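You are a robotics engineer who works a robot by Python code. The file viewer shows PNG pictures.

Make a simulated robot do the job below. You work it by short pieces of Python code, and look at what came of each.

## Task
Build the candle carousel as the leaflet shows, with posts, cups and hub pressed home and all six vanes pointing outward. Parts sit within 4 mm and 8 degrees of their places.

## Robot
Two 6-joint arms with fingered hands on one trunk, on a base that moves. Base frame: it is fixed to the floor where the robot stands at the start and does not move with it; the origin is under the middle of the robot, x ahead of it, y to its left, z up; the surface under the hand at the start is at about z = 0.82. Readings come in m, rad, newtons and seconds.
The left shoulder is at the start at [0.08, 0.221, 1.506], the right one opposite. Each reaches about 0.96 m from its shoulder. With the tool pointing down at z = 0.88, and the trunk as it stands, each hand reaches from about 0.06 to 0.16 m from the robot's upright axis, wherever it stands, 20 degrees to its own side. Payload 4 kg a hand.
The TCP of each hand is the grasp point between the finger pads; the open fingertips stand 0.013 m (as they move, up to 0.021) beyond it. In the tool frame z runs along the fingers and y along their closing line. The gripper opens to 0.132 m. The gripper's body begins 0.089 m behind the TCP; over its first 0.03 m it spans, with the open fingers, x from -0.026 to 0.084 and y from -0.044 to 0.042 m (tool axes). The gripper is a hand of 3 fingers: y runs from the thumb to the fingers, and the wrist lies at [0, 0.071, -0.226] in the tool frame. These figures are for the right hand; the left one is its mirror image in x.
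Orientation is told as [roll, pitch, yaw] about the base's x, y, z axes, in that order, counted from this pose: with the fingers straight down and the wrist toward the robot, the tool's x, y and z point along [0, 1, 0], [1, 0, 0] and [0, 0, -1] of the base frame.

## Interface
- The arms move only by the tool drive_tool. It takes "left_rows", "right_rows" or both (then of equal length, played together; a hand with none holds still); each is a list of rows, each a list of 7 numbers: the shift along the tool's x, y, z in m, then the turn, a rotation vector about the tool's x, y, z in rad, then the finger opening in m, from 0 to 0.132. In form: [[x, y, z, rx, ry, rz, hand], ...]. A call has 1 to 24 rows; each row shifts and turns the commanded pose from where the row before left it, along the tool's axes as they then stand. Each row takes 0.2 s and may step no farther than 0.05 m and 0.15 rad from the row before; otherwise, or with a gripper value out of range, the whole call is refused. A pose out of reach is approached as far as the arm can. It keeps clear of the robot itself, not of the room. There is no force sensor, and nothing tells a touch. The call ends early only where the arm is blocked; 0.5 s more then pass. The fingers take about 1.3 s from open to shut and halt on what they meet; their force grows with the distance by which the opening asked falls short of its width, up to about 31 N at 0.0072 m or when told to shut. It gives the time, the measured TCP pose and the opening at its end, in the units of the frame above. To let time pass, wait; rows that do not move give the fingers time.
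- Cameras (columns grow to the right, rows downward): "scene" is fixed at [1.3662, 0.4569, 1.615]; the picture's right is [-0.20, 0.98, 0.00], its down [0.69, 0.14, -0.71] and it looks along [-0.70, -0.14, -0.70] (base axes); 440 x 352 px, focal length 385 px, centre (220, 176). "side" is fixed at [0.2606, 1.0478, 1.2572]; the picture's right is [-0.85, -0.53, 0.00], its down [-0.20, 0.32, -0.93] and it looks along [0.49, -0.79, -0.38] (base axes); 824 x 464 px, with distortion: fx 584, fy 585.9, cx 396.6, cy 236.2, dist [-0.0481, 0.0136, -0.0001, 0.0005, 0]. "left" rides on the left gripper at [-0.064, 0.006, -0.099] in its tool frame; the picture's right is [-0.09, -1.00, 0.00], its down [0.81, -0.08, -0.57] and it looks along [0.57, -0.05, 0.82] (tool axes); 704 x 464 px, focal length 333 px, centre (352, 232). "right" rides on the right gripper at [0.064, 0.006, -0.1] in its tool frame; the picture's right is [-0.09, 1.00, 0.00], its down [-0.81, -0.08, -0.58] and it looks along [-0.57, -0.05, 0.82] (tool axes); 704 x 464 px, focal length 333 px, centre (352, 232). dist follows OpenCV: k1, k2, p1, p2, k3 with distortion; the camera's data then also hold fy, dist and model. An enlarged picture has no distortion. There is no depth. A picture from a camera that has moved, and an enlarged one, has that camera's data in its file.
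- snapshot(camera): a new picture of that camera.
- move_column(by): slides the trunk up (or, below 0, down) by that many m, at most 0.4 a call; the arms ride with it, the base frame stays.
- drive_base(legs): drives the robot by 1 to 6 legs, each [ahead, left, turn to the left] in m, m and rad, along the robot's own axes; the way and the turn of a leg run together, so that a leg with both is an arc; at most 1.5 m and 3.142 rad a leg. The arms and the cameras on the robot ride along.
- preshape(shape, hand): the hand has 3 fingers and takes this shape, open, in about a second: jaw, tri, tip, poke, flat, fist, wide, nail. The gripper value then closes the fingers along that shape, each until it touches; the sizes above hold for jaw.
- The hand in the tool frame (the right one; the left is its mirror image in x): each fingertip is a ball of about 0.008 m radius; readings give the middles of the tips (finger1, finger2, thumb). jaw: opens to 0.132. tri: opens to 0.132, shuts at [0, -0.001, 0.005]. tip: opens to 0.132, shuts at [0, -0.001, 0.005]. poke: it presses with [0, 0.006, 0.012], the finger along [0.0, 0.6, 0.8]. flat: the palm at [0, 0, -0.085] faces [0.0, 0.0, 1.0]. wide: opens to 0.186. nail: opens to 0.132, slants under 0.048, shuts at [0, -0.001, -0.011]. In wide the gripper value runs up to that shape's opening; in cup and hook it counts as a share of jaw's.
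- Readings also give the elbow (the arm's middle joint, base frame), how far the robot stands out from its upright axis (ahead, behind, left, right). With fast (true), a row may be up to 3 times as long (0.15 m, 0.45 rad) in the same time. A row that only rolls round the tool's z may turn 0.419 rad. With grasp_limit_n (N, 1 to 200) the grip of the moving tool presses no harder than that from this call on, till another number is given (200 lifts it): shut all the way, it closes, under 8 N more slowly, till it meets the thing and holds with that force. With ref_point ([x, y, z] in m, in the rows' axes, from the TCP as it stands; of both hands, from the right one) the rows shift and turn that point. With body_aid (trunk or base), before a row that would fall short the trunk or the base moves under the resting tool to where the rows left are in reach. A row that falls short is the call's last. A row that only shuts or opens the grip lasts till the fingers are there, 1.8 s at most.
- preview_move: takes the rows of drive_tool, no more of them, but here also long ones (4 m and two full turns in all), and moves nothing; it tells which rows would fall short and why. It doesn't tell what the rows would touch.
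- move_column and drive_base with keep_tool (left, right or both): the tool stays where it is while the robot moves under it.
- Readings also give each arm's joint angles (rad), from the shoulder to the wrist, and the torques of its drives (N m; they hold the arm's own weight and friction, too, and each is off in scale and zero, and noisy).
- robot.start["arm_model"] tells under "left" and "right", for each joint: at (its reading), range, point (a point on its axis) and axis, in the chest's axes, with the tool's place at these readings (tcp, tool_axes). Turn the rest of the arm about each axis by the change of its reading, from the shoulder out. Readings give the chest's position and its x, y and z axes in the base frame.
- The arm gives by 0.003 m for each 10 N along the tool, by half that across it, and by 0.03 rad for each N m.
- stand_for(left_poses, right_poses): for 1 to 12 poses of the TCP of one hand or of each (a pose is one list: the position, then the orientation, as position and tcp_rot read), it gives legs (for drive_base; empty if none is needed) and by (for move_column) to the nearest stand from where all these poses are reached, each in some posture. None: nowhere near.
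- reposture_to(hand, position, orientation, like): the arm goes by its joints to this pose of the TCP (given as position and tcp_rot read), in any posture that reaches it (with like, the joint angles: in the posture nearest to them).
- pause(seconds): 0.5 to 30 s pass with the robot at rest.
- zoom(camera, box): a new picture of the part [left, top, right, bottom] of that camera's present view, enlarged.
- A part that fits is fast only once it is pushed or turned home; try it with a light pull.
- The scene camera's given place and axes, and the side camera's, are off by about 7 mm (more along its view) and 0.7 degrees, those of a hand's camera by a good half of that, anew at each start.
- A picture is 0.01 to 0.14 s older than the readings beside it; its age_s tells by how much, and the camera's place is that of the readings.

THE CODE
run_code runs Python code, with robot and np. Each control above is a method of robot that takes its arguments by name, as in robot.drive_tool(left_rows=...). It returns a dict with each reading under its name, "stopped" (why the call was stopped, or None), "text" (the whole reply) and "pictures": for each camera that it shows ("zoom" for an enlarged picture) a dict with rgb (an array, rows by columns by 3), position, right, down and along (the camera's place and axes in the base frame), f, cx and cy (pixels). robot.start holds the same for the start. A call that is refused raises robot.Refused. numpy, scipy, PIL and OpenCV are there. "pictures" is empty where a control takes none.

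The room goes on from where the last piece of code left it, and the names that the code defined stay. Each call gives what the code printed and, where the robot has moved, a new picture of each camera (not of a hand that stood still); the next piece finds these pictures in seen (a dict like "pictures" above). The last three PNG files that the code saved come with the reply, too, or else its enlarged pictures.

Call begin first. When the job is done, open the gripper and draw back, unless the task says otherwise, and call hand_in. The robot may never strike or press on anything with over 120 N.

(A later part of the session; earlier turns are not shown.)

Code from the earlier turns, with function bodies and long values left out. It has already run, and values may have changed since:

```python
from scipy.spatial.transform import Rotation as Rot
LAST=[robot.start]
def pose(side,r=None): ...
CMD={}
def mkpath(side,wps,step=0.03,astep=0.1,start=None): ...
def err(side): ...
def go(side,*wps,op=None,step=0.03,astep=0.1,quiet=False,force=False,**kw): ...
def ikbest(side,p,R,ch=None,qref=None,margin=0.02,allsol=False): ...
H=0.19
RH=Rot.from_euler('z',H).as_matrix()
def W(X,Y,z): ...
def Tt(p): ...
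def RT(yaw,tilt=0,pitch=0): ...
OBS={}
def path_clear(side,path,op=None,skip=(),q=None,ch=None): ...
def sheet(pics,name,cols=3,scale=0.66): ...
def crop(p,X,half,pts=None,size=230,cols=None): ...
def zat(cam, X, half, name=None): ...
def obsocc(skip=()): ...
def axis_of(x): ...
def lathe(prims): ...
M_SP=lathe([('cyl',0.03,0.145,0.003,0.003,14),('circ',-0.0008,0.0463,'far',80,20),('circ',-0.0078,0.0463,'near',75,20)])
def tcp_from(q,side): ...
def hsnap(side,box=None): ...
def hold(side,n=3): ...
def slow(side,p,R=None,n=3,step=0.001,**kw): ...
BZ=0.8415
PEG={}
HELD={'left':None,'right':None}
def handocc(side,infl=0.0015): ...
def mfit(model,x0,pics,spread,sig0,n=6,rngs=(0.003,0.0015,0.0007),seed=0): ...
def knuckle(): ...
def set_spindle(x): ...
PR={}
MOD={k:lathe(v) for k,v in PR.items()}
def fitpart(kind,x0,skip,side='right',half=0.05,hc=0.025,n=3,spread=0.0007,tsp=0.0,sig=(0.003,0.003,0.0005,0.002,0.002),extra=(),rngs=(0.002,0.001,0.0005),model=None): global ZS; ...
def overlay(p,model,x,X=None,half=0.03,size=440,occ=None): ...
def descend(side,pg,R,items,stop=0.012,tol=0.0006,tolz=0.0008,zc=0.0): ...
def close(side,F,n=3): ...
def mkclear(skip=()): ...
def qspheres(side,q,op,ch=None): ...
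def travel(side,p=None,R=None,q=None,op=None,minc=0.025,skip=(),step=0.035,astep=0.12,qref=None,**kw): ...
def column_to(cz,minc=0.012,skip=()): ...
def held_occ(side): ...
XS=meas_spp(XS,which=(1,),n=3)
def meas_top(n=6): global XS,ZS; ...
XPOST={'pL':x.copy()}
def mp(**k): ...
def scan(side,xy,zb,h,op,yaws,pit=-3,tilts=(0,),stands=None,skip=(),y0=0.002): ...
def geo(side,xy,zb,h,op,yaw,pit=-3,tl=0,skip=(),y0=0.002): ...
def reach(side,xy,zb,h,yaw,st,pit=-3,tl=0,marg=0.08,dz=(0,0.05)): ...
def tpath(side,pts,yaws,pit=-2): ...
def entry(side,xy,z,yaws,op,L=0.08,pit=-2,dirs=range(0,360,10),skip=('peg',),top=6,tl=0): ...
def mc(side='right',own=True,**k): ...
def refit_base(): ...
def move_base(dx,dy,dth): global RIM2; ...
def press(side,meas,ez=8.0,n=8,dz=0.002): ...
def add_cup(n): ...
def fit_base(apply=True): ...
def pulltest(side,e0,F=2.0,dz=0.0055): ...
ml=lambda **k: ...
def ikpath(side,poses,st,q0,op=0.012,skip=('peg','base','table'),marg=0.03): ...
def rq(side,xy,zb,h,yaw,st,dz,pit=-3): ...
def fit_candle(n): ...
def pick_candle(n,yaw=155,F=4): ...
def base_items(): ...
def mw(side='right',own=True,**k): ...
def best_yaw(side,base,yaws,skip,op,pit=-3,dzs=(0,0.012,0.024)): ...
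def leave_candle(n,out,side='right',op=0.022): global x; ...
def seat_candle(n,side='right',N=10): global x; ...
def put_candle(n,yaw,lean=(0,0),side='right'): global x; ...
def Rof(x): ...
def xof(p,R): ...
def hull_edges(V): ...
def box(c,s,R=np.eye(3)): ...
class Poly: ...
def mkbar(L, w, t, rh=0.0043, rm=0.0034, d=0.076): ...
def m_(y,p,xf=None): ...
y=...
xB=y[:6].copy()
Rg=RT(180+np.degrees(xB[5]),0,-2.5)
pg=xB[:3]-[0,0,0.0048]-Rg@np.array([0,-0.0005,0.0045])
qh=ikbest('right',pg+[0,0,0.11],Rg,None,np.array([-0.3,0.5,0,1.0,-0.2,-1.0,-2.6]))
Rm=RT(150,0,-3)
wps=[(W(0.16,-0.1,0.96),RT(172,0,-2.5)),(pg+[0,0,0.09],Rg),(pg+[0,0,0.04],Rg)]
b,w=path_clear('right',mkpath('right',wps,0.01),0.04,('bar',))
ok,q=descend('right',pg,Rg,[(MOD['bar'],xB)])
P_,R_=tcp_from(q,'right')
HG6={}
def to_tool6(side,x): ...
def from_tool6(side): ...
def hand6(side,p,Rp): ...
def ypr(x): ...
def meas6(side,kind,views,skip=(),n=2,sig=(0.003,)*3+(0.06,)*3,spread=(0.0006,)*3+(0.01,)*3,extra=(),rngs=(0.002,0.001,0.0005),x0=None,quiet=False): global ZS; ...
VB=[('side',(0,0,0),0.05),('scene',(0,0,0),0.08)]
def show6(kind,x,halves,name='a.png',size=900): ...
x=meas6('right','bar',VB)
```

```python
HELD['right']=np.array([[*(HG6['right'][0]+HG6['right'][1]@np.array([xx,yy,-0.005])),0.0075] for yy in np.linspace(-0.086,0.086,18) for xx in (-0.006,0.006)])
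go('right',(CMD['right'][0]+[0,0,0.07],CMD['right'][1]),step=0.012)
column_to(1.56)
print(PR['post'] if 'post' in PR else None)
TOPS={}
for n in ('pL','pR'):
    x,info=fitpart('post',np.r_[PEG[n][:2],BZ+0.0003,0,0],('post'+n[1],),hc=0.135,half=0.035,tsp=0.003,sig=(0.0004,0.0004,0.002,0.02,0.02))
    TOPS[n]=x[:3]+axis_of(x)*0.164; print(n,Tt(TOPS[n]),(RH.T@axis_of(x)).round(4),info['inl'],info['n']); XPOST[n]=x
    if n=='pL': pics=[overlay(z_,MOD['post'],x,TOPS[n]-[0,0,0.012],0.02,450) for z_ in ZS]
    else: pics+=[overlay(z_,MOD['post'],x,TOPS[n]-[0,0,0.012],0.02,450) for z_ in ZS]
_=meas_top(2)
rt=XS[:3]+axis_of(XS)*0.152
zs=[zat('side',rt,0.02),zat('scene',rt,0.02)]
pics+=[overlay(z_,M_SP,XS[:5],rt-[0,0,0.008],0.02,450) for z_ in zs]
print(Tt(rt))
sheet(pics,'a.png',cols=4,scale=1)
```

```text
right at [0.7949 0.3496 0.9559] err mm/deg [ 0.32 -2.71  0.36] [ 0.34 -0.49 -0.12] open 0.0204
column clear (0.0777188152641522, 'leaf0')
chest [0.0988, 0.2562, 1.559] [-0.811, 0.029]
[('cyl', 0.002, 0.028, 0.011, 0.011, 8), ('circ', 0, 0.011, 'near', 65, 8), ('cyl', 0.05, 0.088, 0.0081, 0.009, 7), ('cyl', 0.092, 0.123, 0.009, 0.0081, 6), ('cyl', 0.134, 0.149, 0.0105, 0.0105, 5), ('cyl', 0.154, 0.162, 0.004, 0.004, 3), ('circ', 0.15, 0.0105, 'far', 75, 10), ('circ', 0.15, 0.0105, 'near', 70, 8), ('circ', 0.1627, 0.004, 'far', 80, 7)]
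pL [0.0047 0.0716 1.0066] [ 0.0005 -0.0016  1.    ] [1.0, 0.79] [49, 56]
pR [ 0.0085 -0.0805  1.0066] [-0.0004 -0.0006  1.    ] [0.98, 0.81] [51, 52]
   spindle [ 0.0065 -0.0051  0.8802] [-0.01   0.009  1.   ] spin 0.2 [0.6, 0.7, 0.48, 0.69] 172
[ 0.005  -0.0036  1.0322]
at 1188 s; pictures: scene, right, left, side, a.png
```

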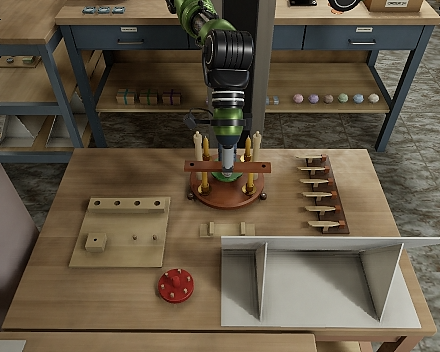

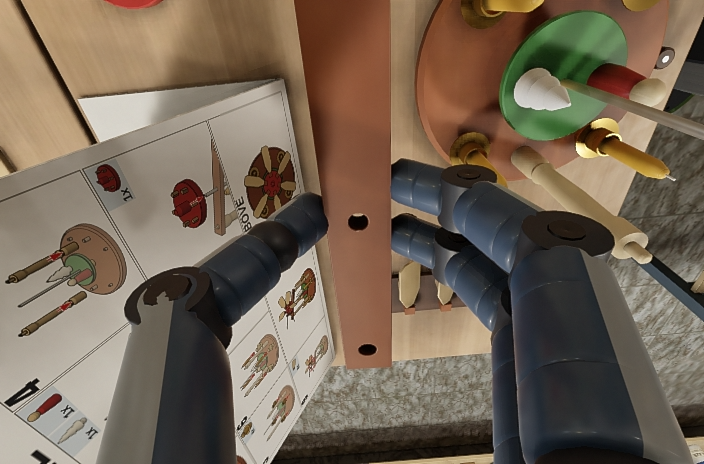

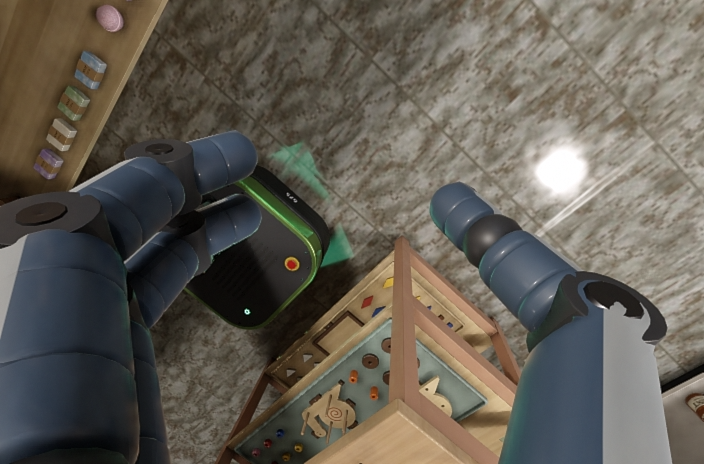

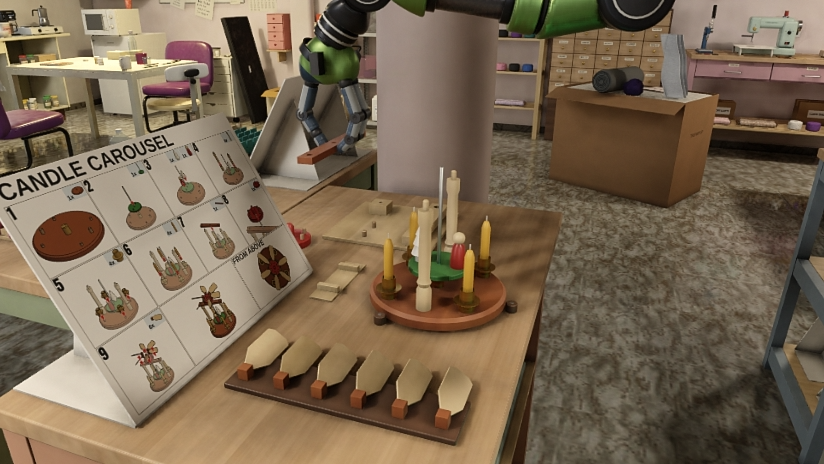

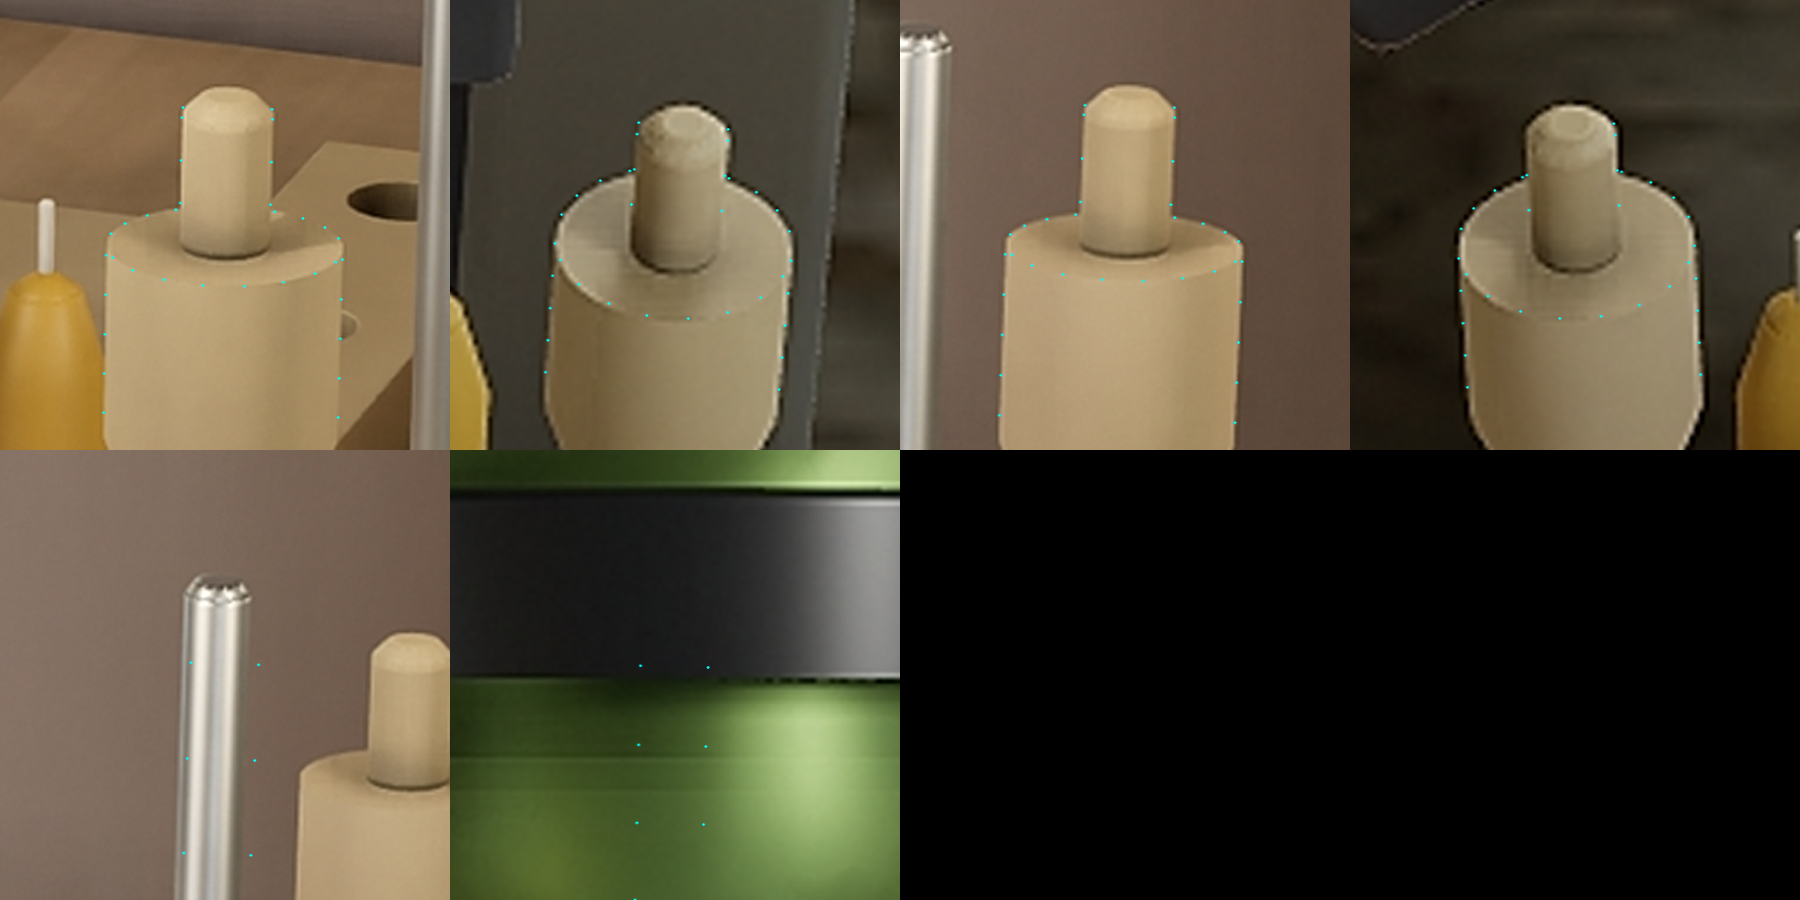

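```python
dv=TOPS['pL']-TOPS['pR']; yawB=np.arctan2(*(RH.T@dv)[[0,1]]*[-1,1]); print(np.degrees(yawB),np.linalg.norm(dv))
CB=(TOPS['pL']+TOPS['pR'])/2; RB=Rot.from_euler('z',yawB).as_matrix()@RH
XS=np.r_[W(0.0064,-0.0044,0.8804),RH[:2,:2]@[-0.002,0.001],np.radians(-0.9)]; set_spindle(XS)
p,R=hand6('right',np.r_[CB[:2],1.0325+0.010+0.012],RB)
wps=[(p+RH@np.array([0.10,0,0.012]),R),(p+RH@np.array([0.03,0,0.005]),R),(p,R)]
b,w=path_clear('right',mkpath('right',wps,0.01),0.02); print(b,w); assert b[0]>0.006 and w<0.001
go('right',*wps[:2],step=0.012); go('right',wps[2],step=0.004)
x=meas6('right','bar',VB)
MOD['rod']=lathe([('cyl',-0.06,-0.003,0.003,0.003,20),('circ',0,0.002,'far',70,5)])
def meas_rod(x0=None,h=0.03):
    x0=np.r_[XS[:3]+axis_of(XS)*0.152,XS[3:5]] if x0 is None else x0
    occ=np.r_[handocc('right'),handocc('left'),obsocc(('spindle',)),held_occ('right'),held_occ('left')]
    global ZR
    ZR=[zat('side',x0[:3]-[0,0,0.02],h),zat('scene',x0[:3]-[0,0,0.03],h)]
    for z_ in ZR: z_['occ']=occ
    piv=PEG['bush'][:2]
    def m(y,p,xf=None):
        t=(y[:2]-piv)/(y[2]-0.8525); return MOD['rod'](np.r_[y,t],p)
    y,info=mfit(m,x0[:3],ZR,np.array([0.001,0.001,0]),(0.005,0.005,0.0005),n=4,rngs=(0.002,0.001,0.0004))
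    print('   rod tip',Tt(y),info['inl'],info['n']); return np.r_[y,(y[:2]-piv)/(y[2]-0.8525)]
xr=meas_rod()
sheet([overlay(z_,MOD['rod'],xr,xr[:3]-[0,0,0.01],0.03,600) for z_ in ZR]+[hsnap('right',[292,170,428,260])],'b.png',cols=3,scale=0.9)
show6('bar',x,(0.06,0.1))
```

```text
1.42490265255921 0.15213847564953187
(0.0095, 'spindle', 19) 6.0218885105938066e-12
right at [0.6589 0.3201 1.0595] err mm/deg [ 0.86 -2.2   0.36] [0.09 0.16 0.11] open 0.0183
right at [0.6287 0.3134 1.0558] err mm/deg [ 0.12 -3.24  1.66] [0.09 0.16 0.11] open 0.0183
   bar [ 0.005 -0.007  1.056] rot [0.49 1.7  1.24] hand [-2.   1.  -0.2] err [ 0.1 -3.2  1.7] 0.0183 [0.56, 0.96] [89, 103]
   rod tip [ 0.0062 -0.0044  1.0324] [1.0, 1.0] [37, 37]
at 1193 s; pictures: scene, right, side, b.png, a.png
```

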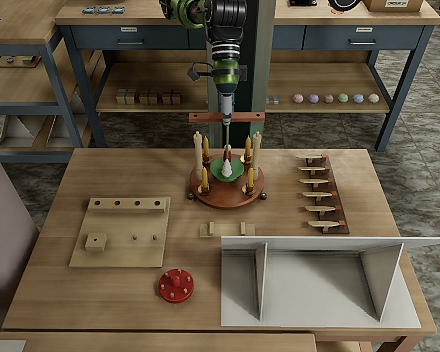

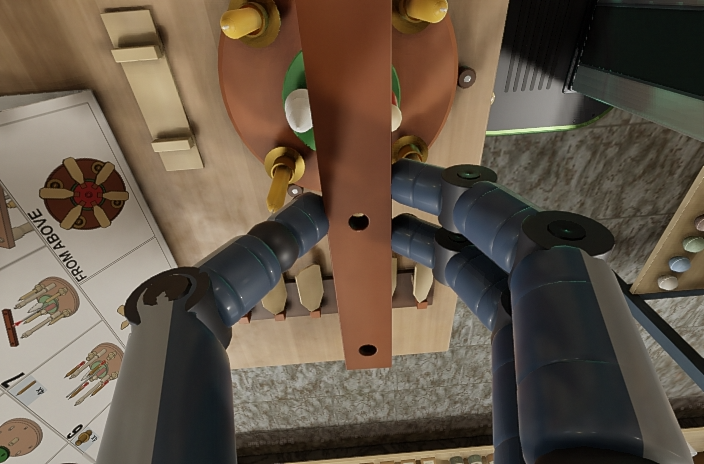

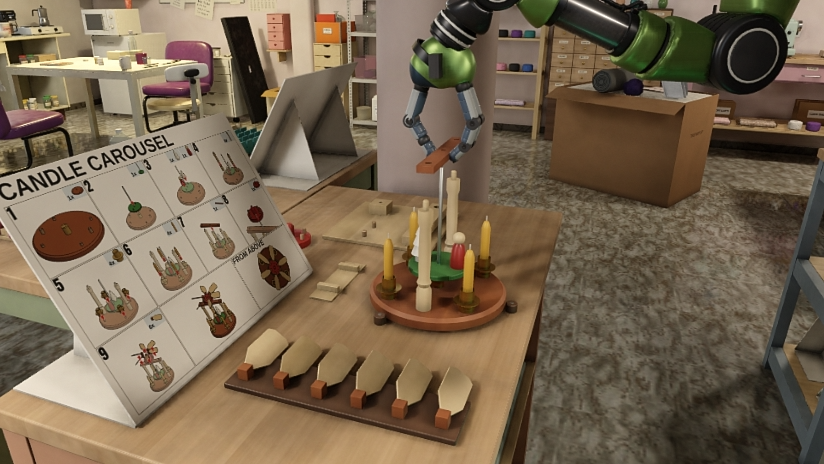

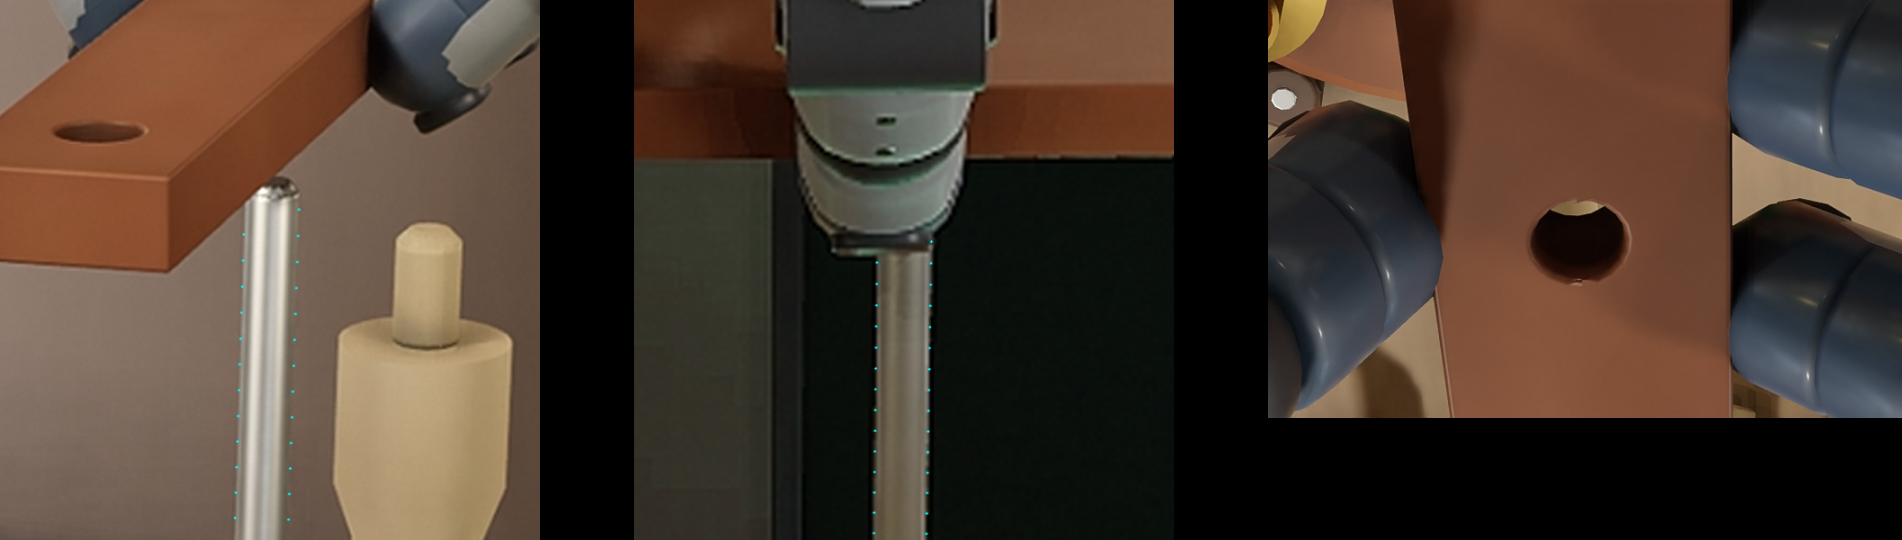

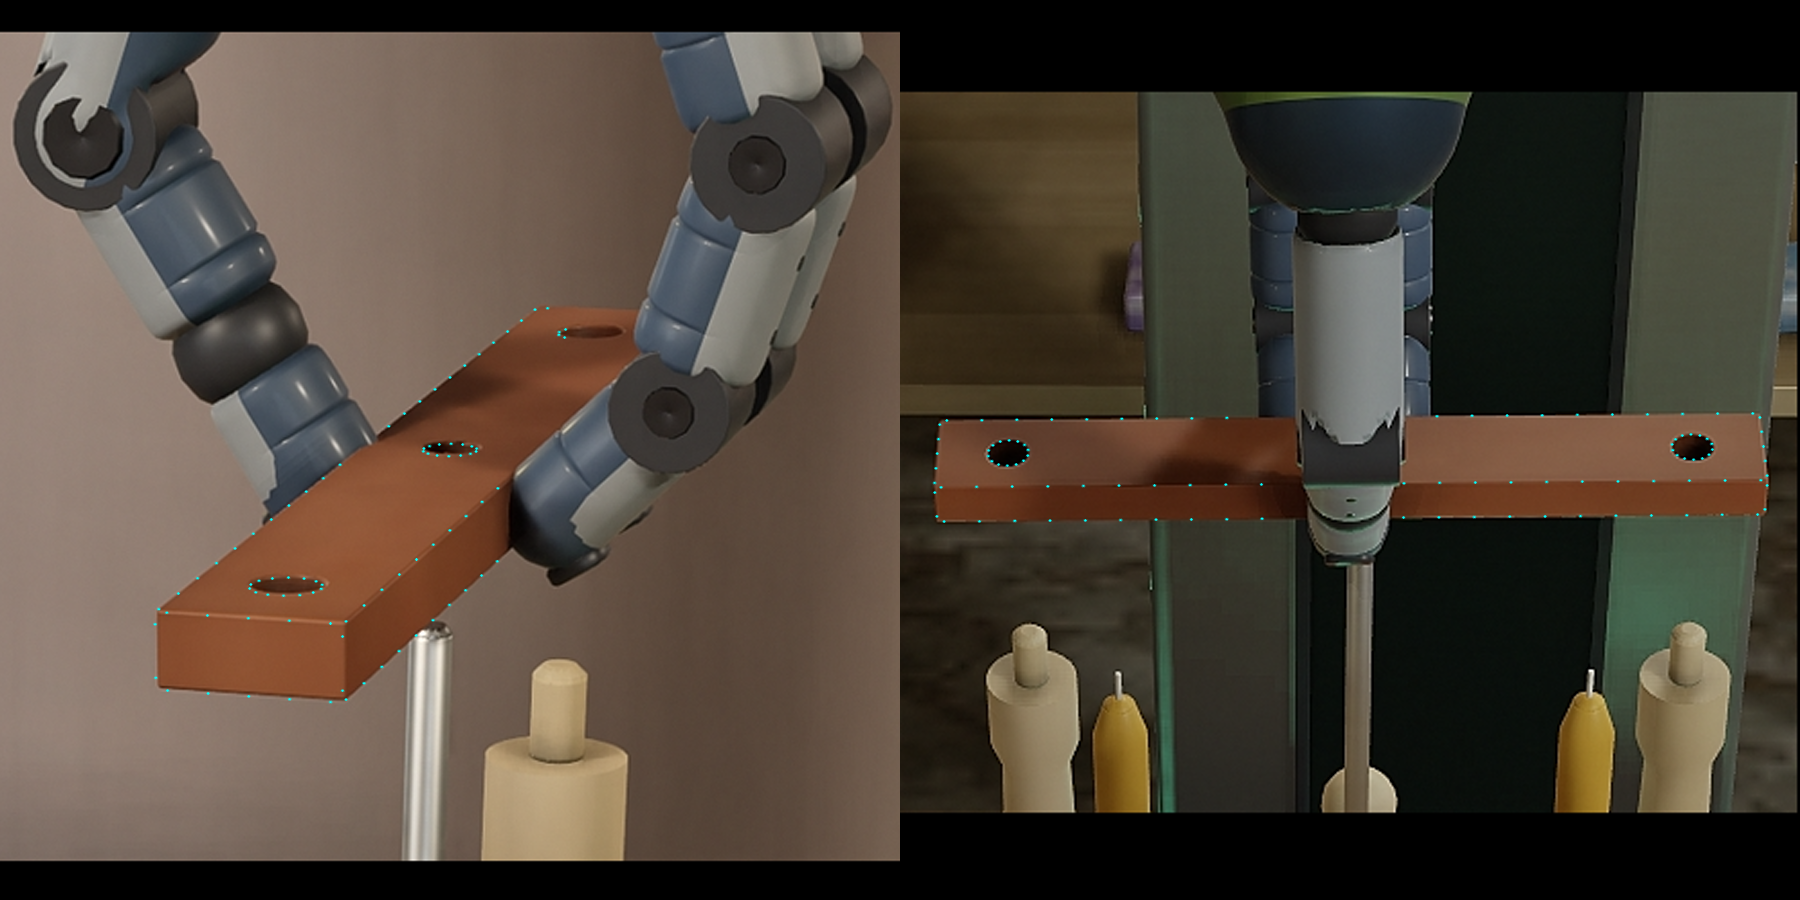

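```python
def mb(): return meas6('right','bar',[('side',(0,0,0),0.035),('scene',(0,0,0),0.08)],n=3)
def correct6(side,x,p,Rp,step=0.0015,g=1.0,n=4):
    Q=Rot.from_rotvec(Rot.from_matrix(Rp@Rof(x).T).as_rotvec()*g).as_matrix(); P,R=pose(side); newP=p+Q@(P-x[:3])
    slow(side,CMD[side][0]+newP-P,Q@CMD[side][1],n=n,step=step)
x=mb()
correct6('right',x,np.r_[xr[:2],1.0325+0.010+0.005],RB)
x=mb(); x=mb()
show6('bar',x,(0.04,0.1))
```

```text
bar [ 0.005  -0.0069  1.056 ] rot [0.49 1.58 1.26] hand [-2.   1.  -0.1] err [ 0.1 -3.2  1.7] 0.0183 [0.56, 0.94] [89, 103]
   bar [ 0.007  -0.0041  1.0461] rot [-0.08  0.44  1.23] hand [ 0.2  1.3 -0. ] err [ 0.7 -0.7  0.4] 0.0183 [0.56, 0.97] [88, 103]
   bar [ 0.007  -0.0041  1.0462] rot [-0.08  0.45  1.23] hand [ 0.1  1.4 -0. ] err [ 0.7 -0.7  0.4] 0.0183 [0.57, 0.87] [88, 103]
at 1195 s; pictures: scene, right, side, a.png
```

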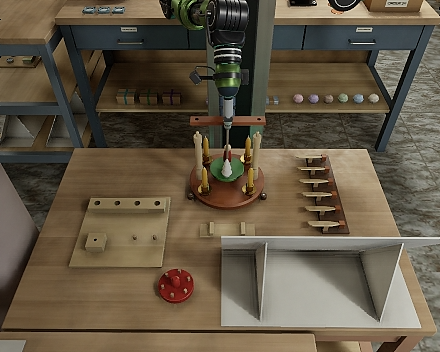

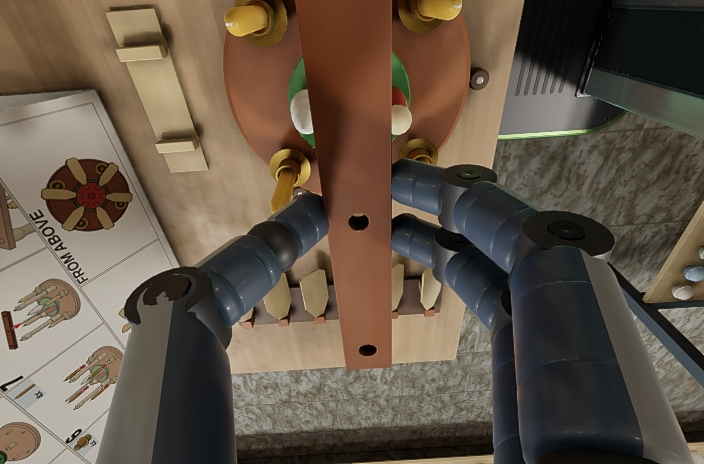

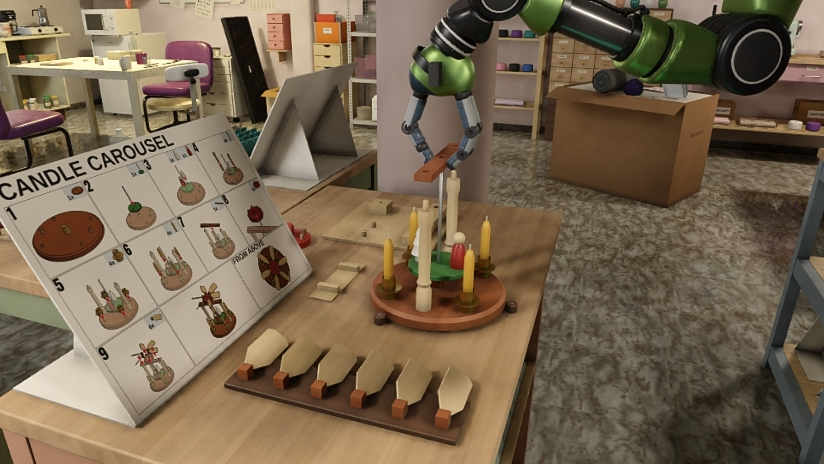

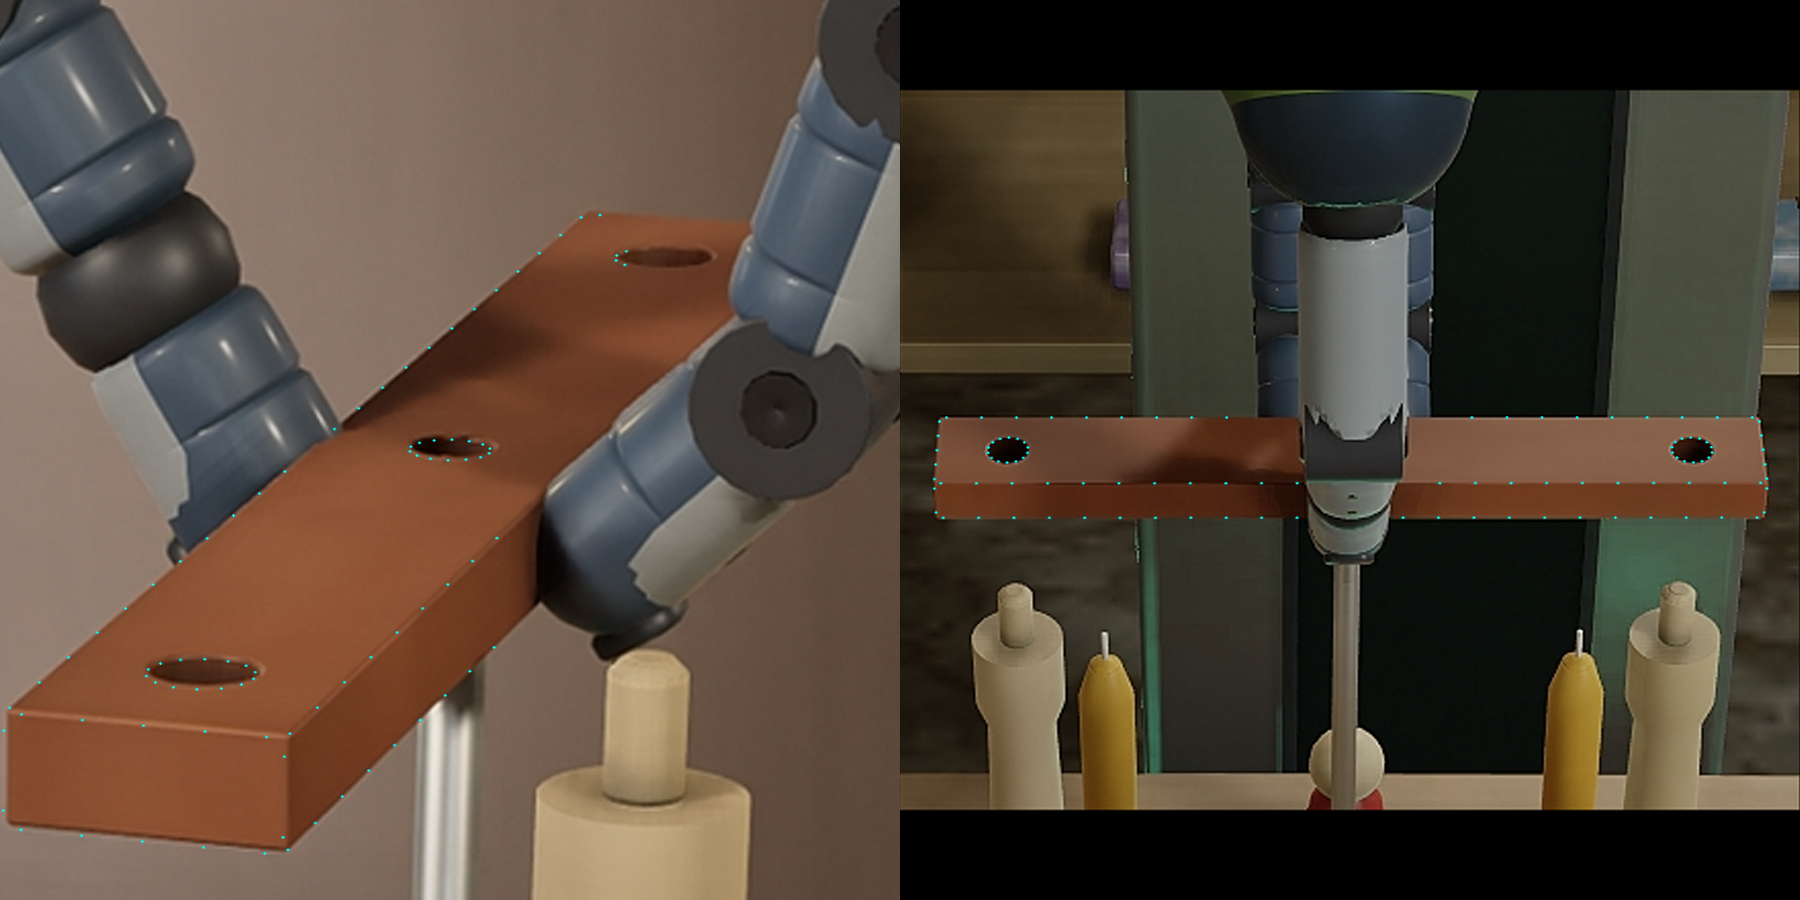

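```python
def feed(side,meas,xy,zgoal,zin,tol=0.0008,dz=0.0015,n=14,gain=0.7,emax=3.5):
    x=meas(); e0=err(side)[0][2]
    for k in range(n):
        e=np.r_[x[:2]-xy[:2],0]
        if x[2]<zin: return True,x
        d=-gain*e
        if np.linalg.norm(e)<tol: d[2]=-dz
        elif x[2]<zgoal and np.linalg.norm(e)>0.0015: d[2]=0.001
        if err(side)[0][2]-e0>emax: print('resisting'); return False,x
        slow(side,CMD[side][0]+d,n=3,step=0.0007); x=meas()
    return x[2]<zin,x
tgt=xr[:3]+RH@np.array([0.0002,0,0])
ok,x=feed('right',mb,tgt,1.0435,1.037,tol=0.0007,n=16); print(ok)
xr2=meas_rod(xr)
sheet([overlay(z_,MOD['rod'],xr2,xr2[:3]-[0,0,0.005],0.03,600) for z_ in ZR]+[hsnap('right',[292,170,428,260])],'b.png',cols=3,scale=0.9)
```

```text
bar [ 0.007  -0.0041  1.0462] rot [-0.08  0.45  1.23] hand [ 0.1  1.4 -0. ] err [ 0.7 -0.7  0.4] 0.0183 [0.56, 0.87] [88, 103]
   bar [ 0.007  -0.005   1.0445] rot [-0.4  -0.07  1.53] hand [-1.4  2.   0.4] err [ 2.2 -2.5  0.6] 0.0183 [0.58, 0.94] [89, 103]
   bar [ 0.0063 -0.0039  1.0452] rot [-0.47 -0.44  1.59] hand [-1.4  1.2  0.6] err [ 1.  -2.1  1.5] 0.0183 [0.52, 0.95] [90, 103]
   bar [ 0.006  -0.0039  1.0437] rot [-0.47 -0.77  1.6 ] hand [-1.3  2.2  1.6] err [ 1.6 -1.6  2.5] 0.0183 [0.62, 0.96] [89, 102]
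   bar [ 0.0064 -0.0053  1.0402] rot [-0.5  -0.39  1.58] hand [-0.6  1.1  0.2] err [ 0.7 -2.1 -0.9] 0.0183 [0.55, 0.96] [92, 102]
   bar [ 0.0059 -0.0043  1.0407] rot [-0.47 -0.67  1.59] hand [-1.3  2.5  2. ] err [ 1.7 -2.2  1.4] 0.0183 [0.62, 0.99] [89, 102]
   bar [ 0.0064 -0.005   1.04  ] rot [-0.47 -0.38  1.58] hand [-1.3  0.7 -0.2] err [ 0.2 -3.2  0.1] 0.0183 [0.56, 0.97] [73, 103]
   bar [ 0.0057 -0.0044  1.037 ] rot [-0.5  -0.4   1.58] hand [-1.4  1.2  0.1] err [-0.1 -3.1 -1.2] 0.0183 [0.53, 0.96] [92, 103]
True
   rod tip [ 0.006  -0.0043  1.0324] [1.0, 1.0] [21, 22]
at 1201 s; pictures: scene, right, side, b.png
```

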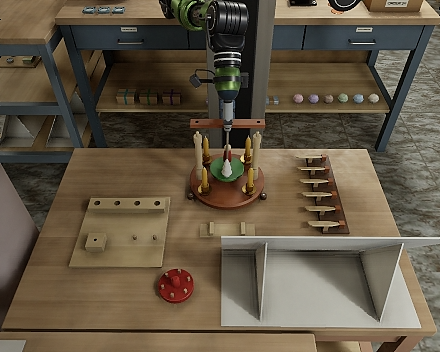

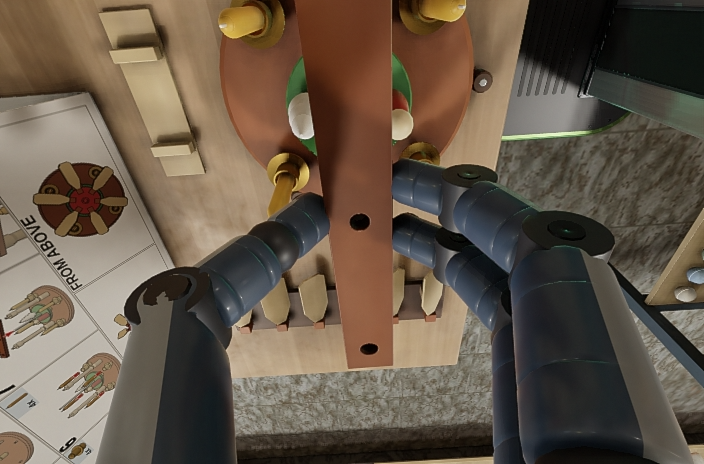

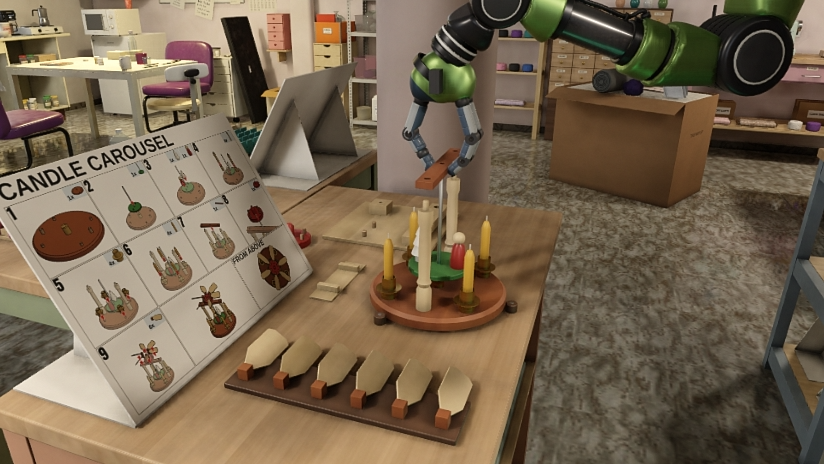

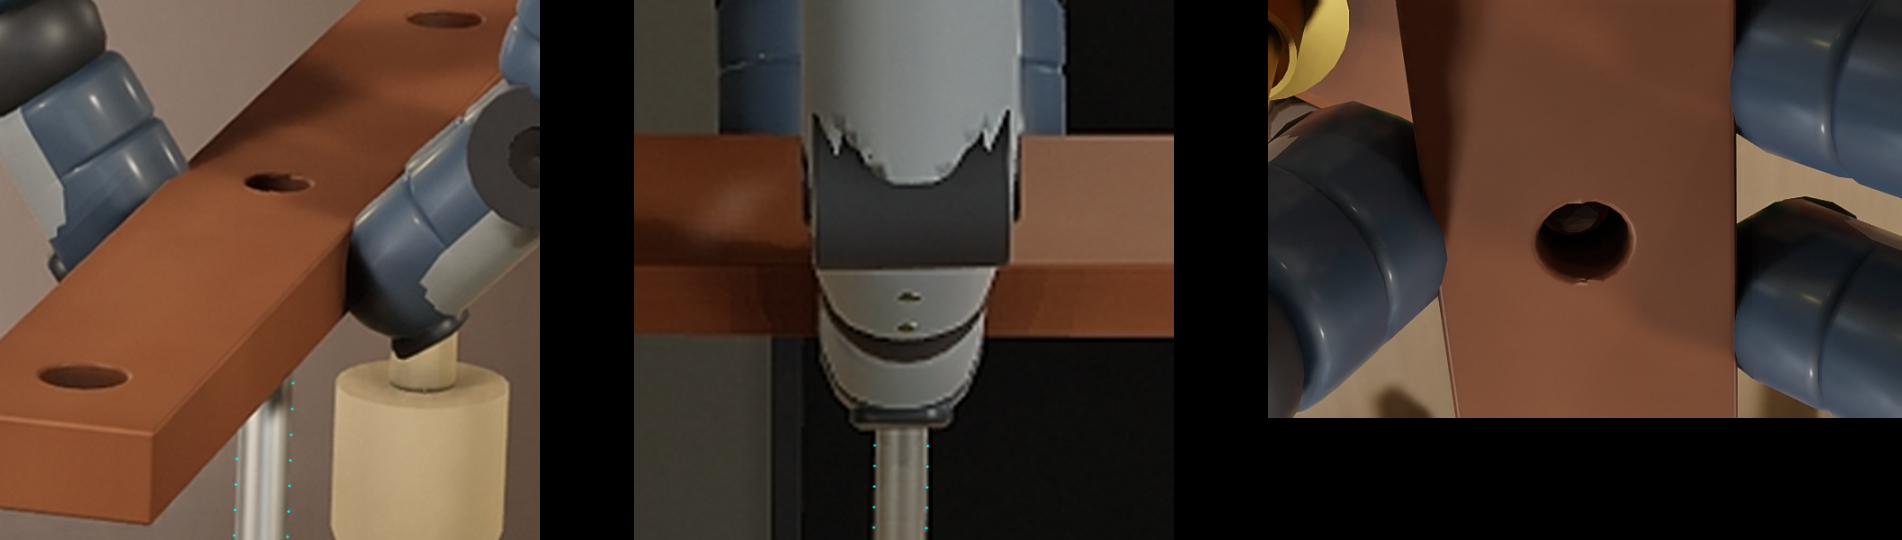

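```python
correct6('right',x,np.r_[CB[:2],1.029],RB,step=0.001); x=mb()
correct6('right',x,np.r_[CB[:2],1.0205],RB,step=0.001); x=mb()
print(Tt(CB),np.degrees(yawB))
if np.abs(ypr(x)-[0,0,np.degrees(yawB)]).max()>0.35:
    correct6('right',x,np.r_[CB[:2],1.020],RB,step=0.001); x=mb()
ok,x=feed('right',mb,CB,1.0175,1.012,tol=0.0007,n=16); print(ok)
show6('bar',x,(0.04,0.1))
```

```text
bar [ 0.0076 -0.0045  1.0306] rot [-0.04 -0.43  1.58] hand [-1.3  1.7  0.7] err [ 1.4 -2.7  1. ] 0.0183 [0.62, 0.94] [77, 103]
   bar [ 0.006  -0.0037  1.0206] rot [-0.13  0.02  1.61] hand [0.  1.8 1.1] err [ 0.6 -0.8  1.5] 0.0183 [0.65, 0.95] [72, 102]
[ 0.0066 -0.0045  1.0066] 1.42490265255921
   bar [ 0.0061 -0.0037  1.0205] rot [-0.14  0.27  1.62] hand [0.  1.7 1.1] err [ 0.6 -0.8  1.5] 0.0183 [0.61, 0.95] [72, 102]
   bar [ 0.006  -0.0039  1.0198] rot [-0.13 -0.11  1.6 ] hand [-0.6  0.4  1. ] err [-1.1 -1.5  0.7] 0.0183 [0.6, 0.98] [73, 102]
   bar [ 0.0063 -0.0039  1.0201] rot [-0.14  0.3   1.6 ] hand [-0.7  0.4  0.9] err [-1.3 -1.2  0.8] 0.0183 [0.59, 0.98] [74, 102]
   bar [ 0.0072 -0.0045  1.0191] rot [-0.14 -0.17  1.58] hand [-1.1  1.3  0.6] err [ 0.5 -1.5  1. ] 0.0183 [0.61, 0.98] [76, 102]
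   bar [ 0.0074 -0.0043  1.0167] rot [-0.16  0.26  1.61] hand [-0.6  0.3  1. ] err [-0.1 -1.   0.6] 0.0183 [0.57, 1.0] [75, 101]
   bar [ 0.0066 -0.0044  1.0159] rot [-0.13 -0.03  1.61] hand [-0.5 -0.7 -0. ] err [-1.2 -1.1 -1.2] 0.0183 [0.57, 0.96] [76, 102]
   bar [ 0.0056 -0.0051  1.0153] rot [ 0.07 -0.07  1.54] hand [-1.1  1.5  1.6] err [ 0.3 -2.   1.2] 0.0183 [0.6, 0.94] [72, 99]
   bar [ 0.0065 -0.0053  1.0154] rot [-0.12  0.14  1.61] hand [-1.1  0.9  0.4] err [-0.1 -2.8  0.2] 0.0183 [0.6, 0.94] [72, 101]
   bar [ 0.0058 -0.0038  1.0151] rot [ 0.04 -0.02  1.51] hand [-0.6  1.9  2.1] err [-0.1 -1.4  1.5] 0.0183 [0.6, 0.97] [70, 100]
   bar [ 0.0059 -0.0041  1.015 ] rot [ 0.1  -0.    1.56] hand [-1.2  1.8  0.6] err [-0.6 -1.9 -0.1] 0.0183 [0.59, 0.95] [70, 100]
   bar [ 0.0069 -0.0044  1.015 ] rot [-0.08  0.02  1.59] hand [-0.1  1.3 -0.1] err [-0.8 -0.8 -0.8] 0.0183 [0.61, 0.97] [74, 101]
   bar [ 0.007  -0.0043  1.0142] rot [-0.08 -0.02  1.57] hand [-2.   0.9 -0.2] err [-0.5 -2.7 -0.1] 0.0183 [0.54, 0.98] [74, 101]
   bar [ 0.0071 -0.0049  1.0131] rot [-0.02  0.05  1.59] hand [-0.6  1.6  1.3] err [ 0.4 -1.6  1.7] 0.0183 [0.61, 0.97] [71, 100]
   bar [ 0.0072 -0.0049  1.013 ] rot [0.01 0.01 1.56] hand [-0.6  1.5  1.3] err [ 0.8 -1.8  1.6] 0.0183 [0.58, 0.99] [71, 101]
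   bar [ 0.0072 -0.0049  1.0134] rot [0.04 0.03 1.52] hand [-0.5  1.6  1.2] err [ 1.4 -1.9  1.9] 0.0183 [0.56, 0.98] [71, 101]
   bar [ 0.0064 -0.0038  1.0136] rot [-0.11  0.19  1.56] hand [-0.3  1.5  1. ] err [ 0.7 -1.   2. ] 0.0183 [0.61, 0.96] [72, 100]
   bar [ 0.0063 -0.0045  1.0122] rot [ 0.03 -0.12  1.52] hand [-1.3  1.5  0.6] err [ 0.8 -2.3  1.6] 0.0183 [0.6, 0.98] [70, 83]
False
at 1220 s; pictures: scene, right, side, a.png
```

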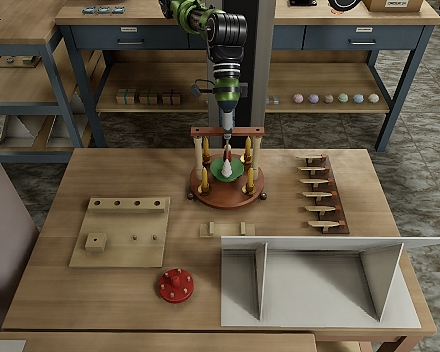

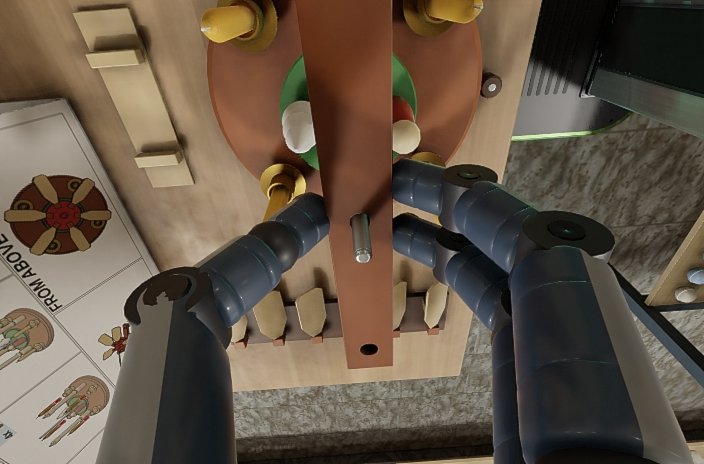

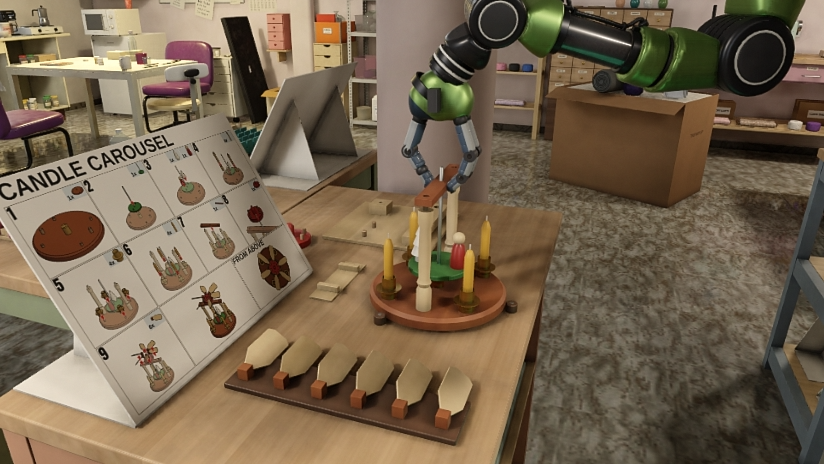

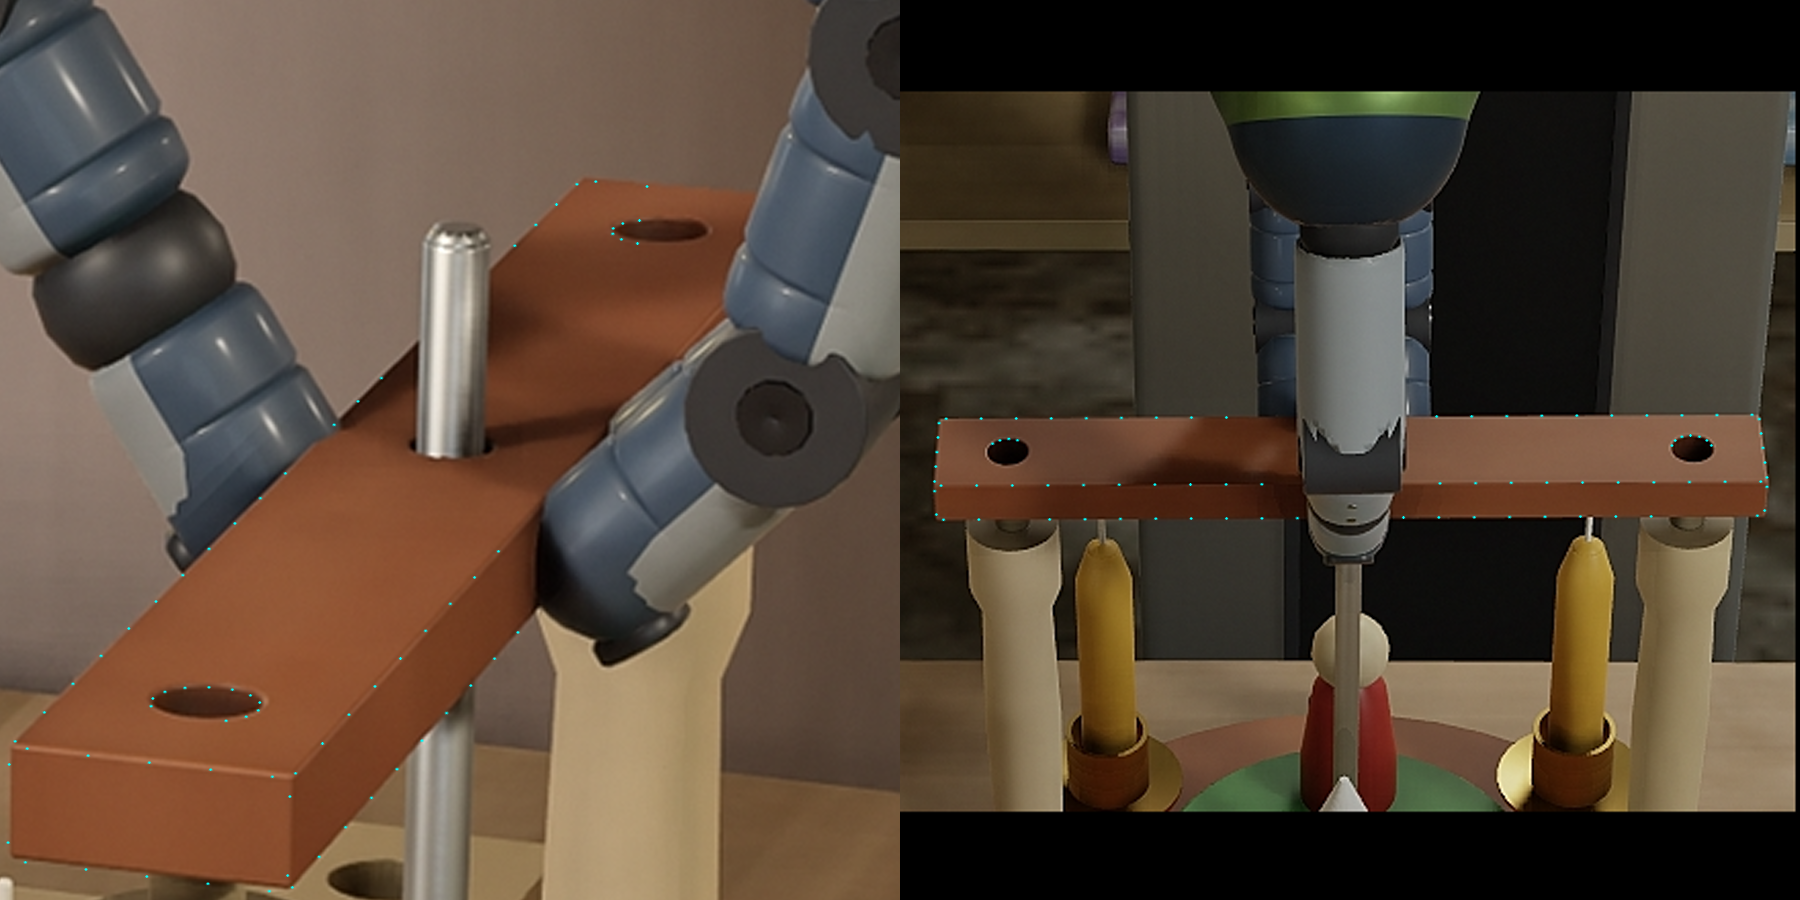

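```python
e0=err('right')[0][2]
for k in range(7):
    slow('right',CMD['right'][0]+np.r_[(CB[:2]-x[:2])*0.5,-0.0022],step=0.0008); zp=x[2]; x=mb()
    if err('right')[0][2]-e0>2.5 or abs(ypr(x)[0])>1.5 or (x[2]<1.0035 and zp-x[2]<0.0005): break
show6('bar',x,(0.04,0.1))
```

```text
bar [ 0.0064 -0.0047  1.0097] rot [-0.08 -0.27  1.6 ] hand [-0.5  1.5 -0.2] err [ 0.5 -1.7  0.5] 0.0183 [0.68, 0.92] [53, 71]
   bar [ 0.0064 -0.0038  1.0078] rot [-0.1  -0.18  1.59] hand [-1.3  1.2  0.6] err [ 0.3 -1.8  1.7] 0.0183 [0.69, 0.94] [52, 72]
   bar [ 0.0061 -0.0043  1.0059] rot [-0.02 -0.07  1.45] hand [-1.4  0.6  1.3] err [-0.6 -2.3  2.6] 0.0183 [0.63, 0.94] [51, 69]
   bar [ 0.0063 -0.0044  1.0037] rot [ 0.16 -0.11  1.47] hand [-1.7  0.3  1.2] err [-0.9 -2.7  2.5] 0.0183 [0.61, 0.95] [46, 66]
   bar [ 0.0062 -0.0044  1.0022] rot [-0.04 -0.5   1.49] hand [-1.6  1.2  1. ] err [-0.3 -2.5  3. ] 0.0183 [0.84, 0.88] [44, 65]
   bar [ 0.0065 -0.0044  1.0022] rot [-0.02 -0.28  1.47] hand [-1.6  1.4  0.5] err [-0.1 -2.3  4.7] 0.019 [0.69, 0.97] [45, 65]
at 1225 s; pictures: scene, right, side, a.png
```

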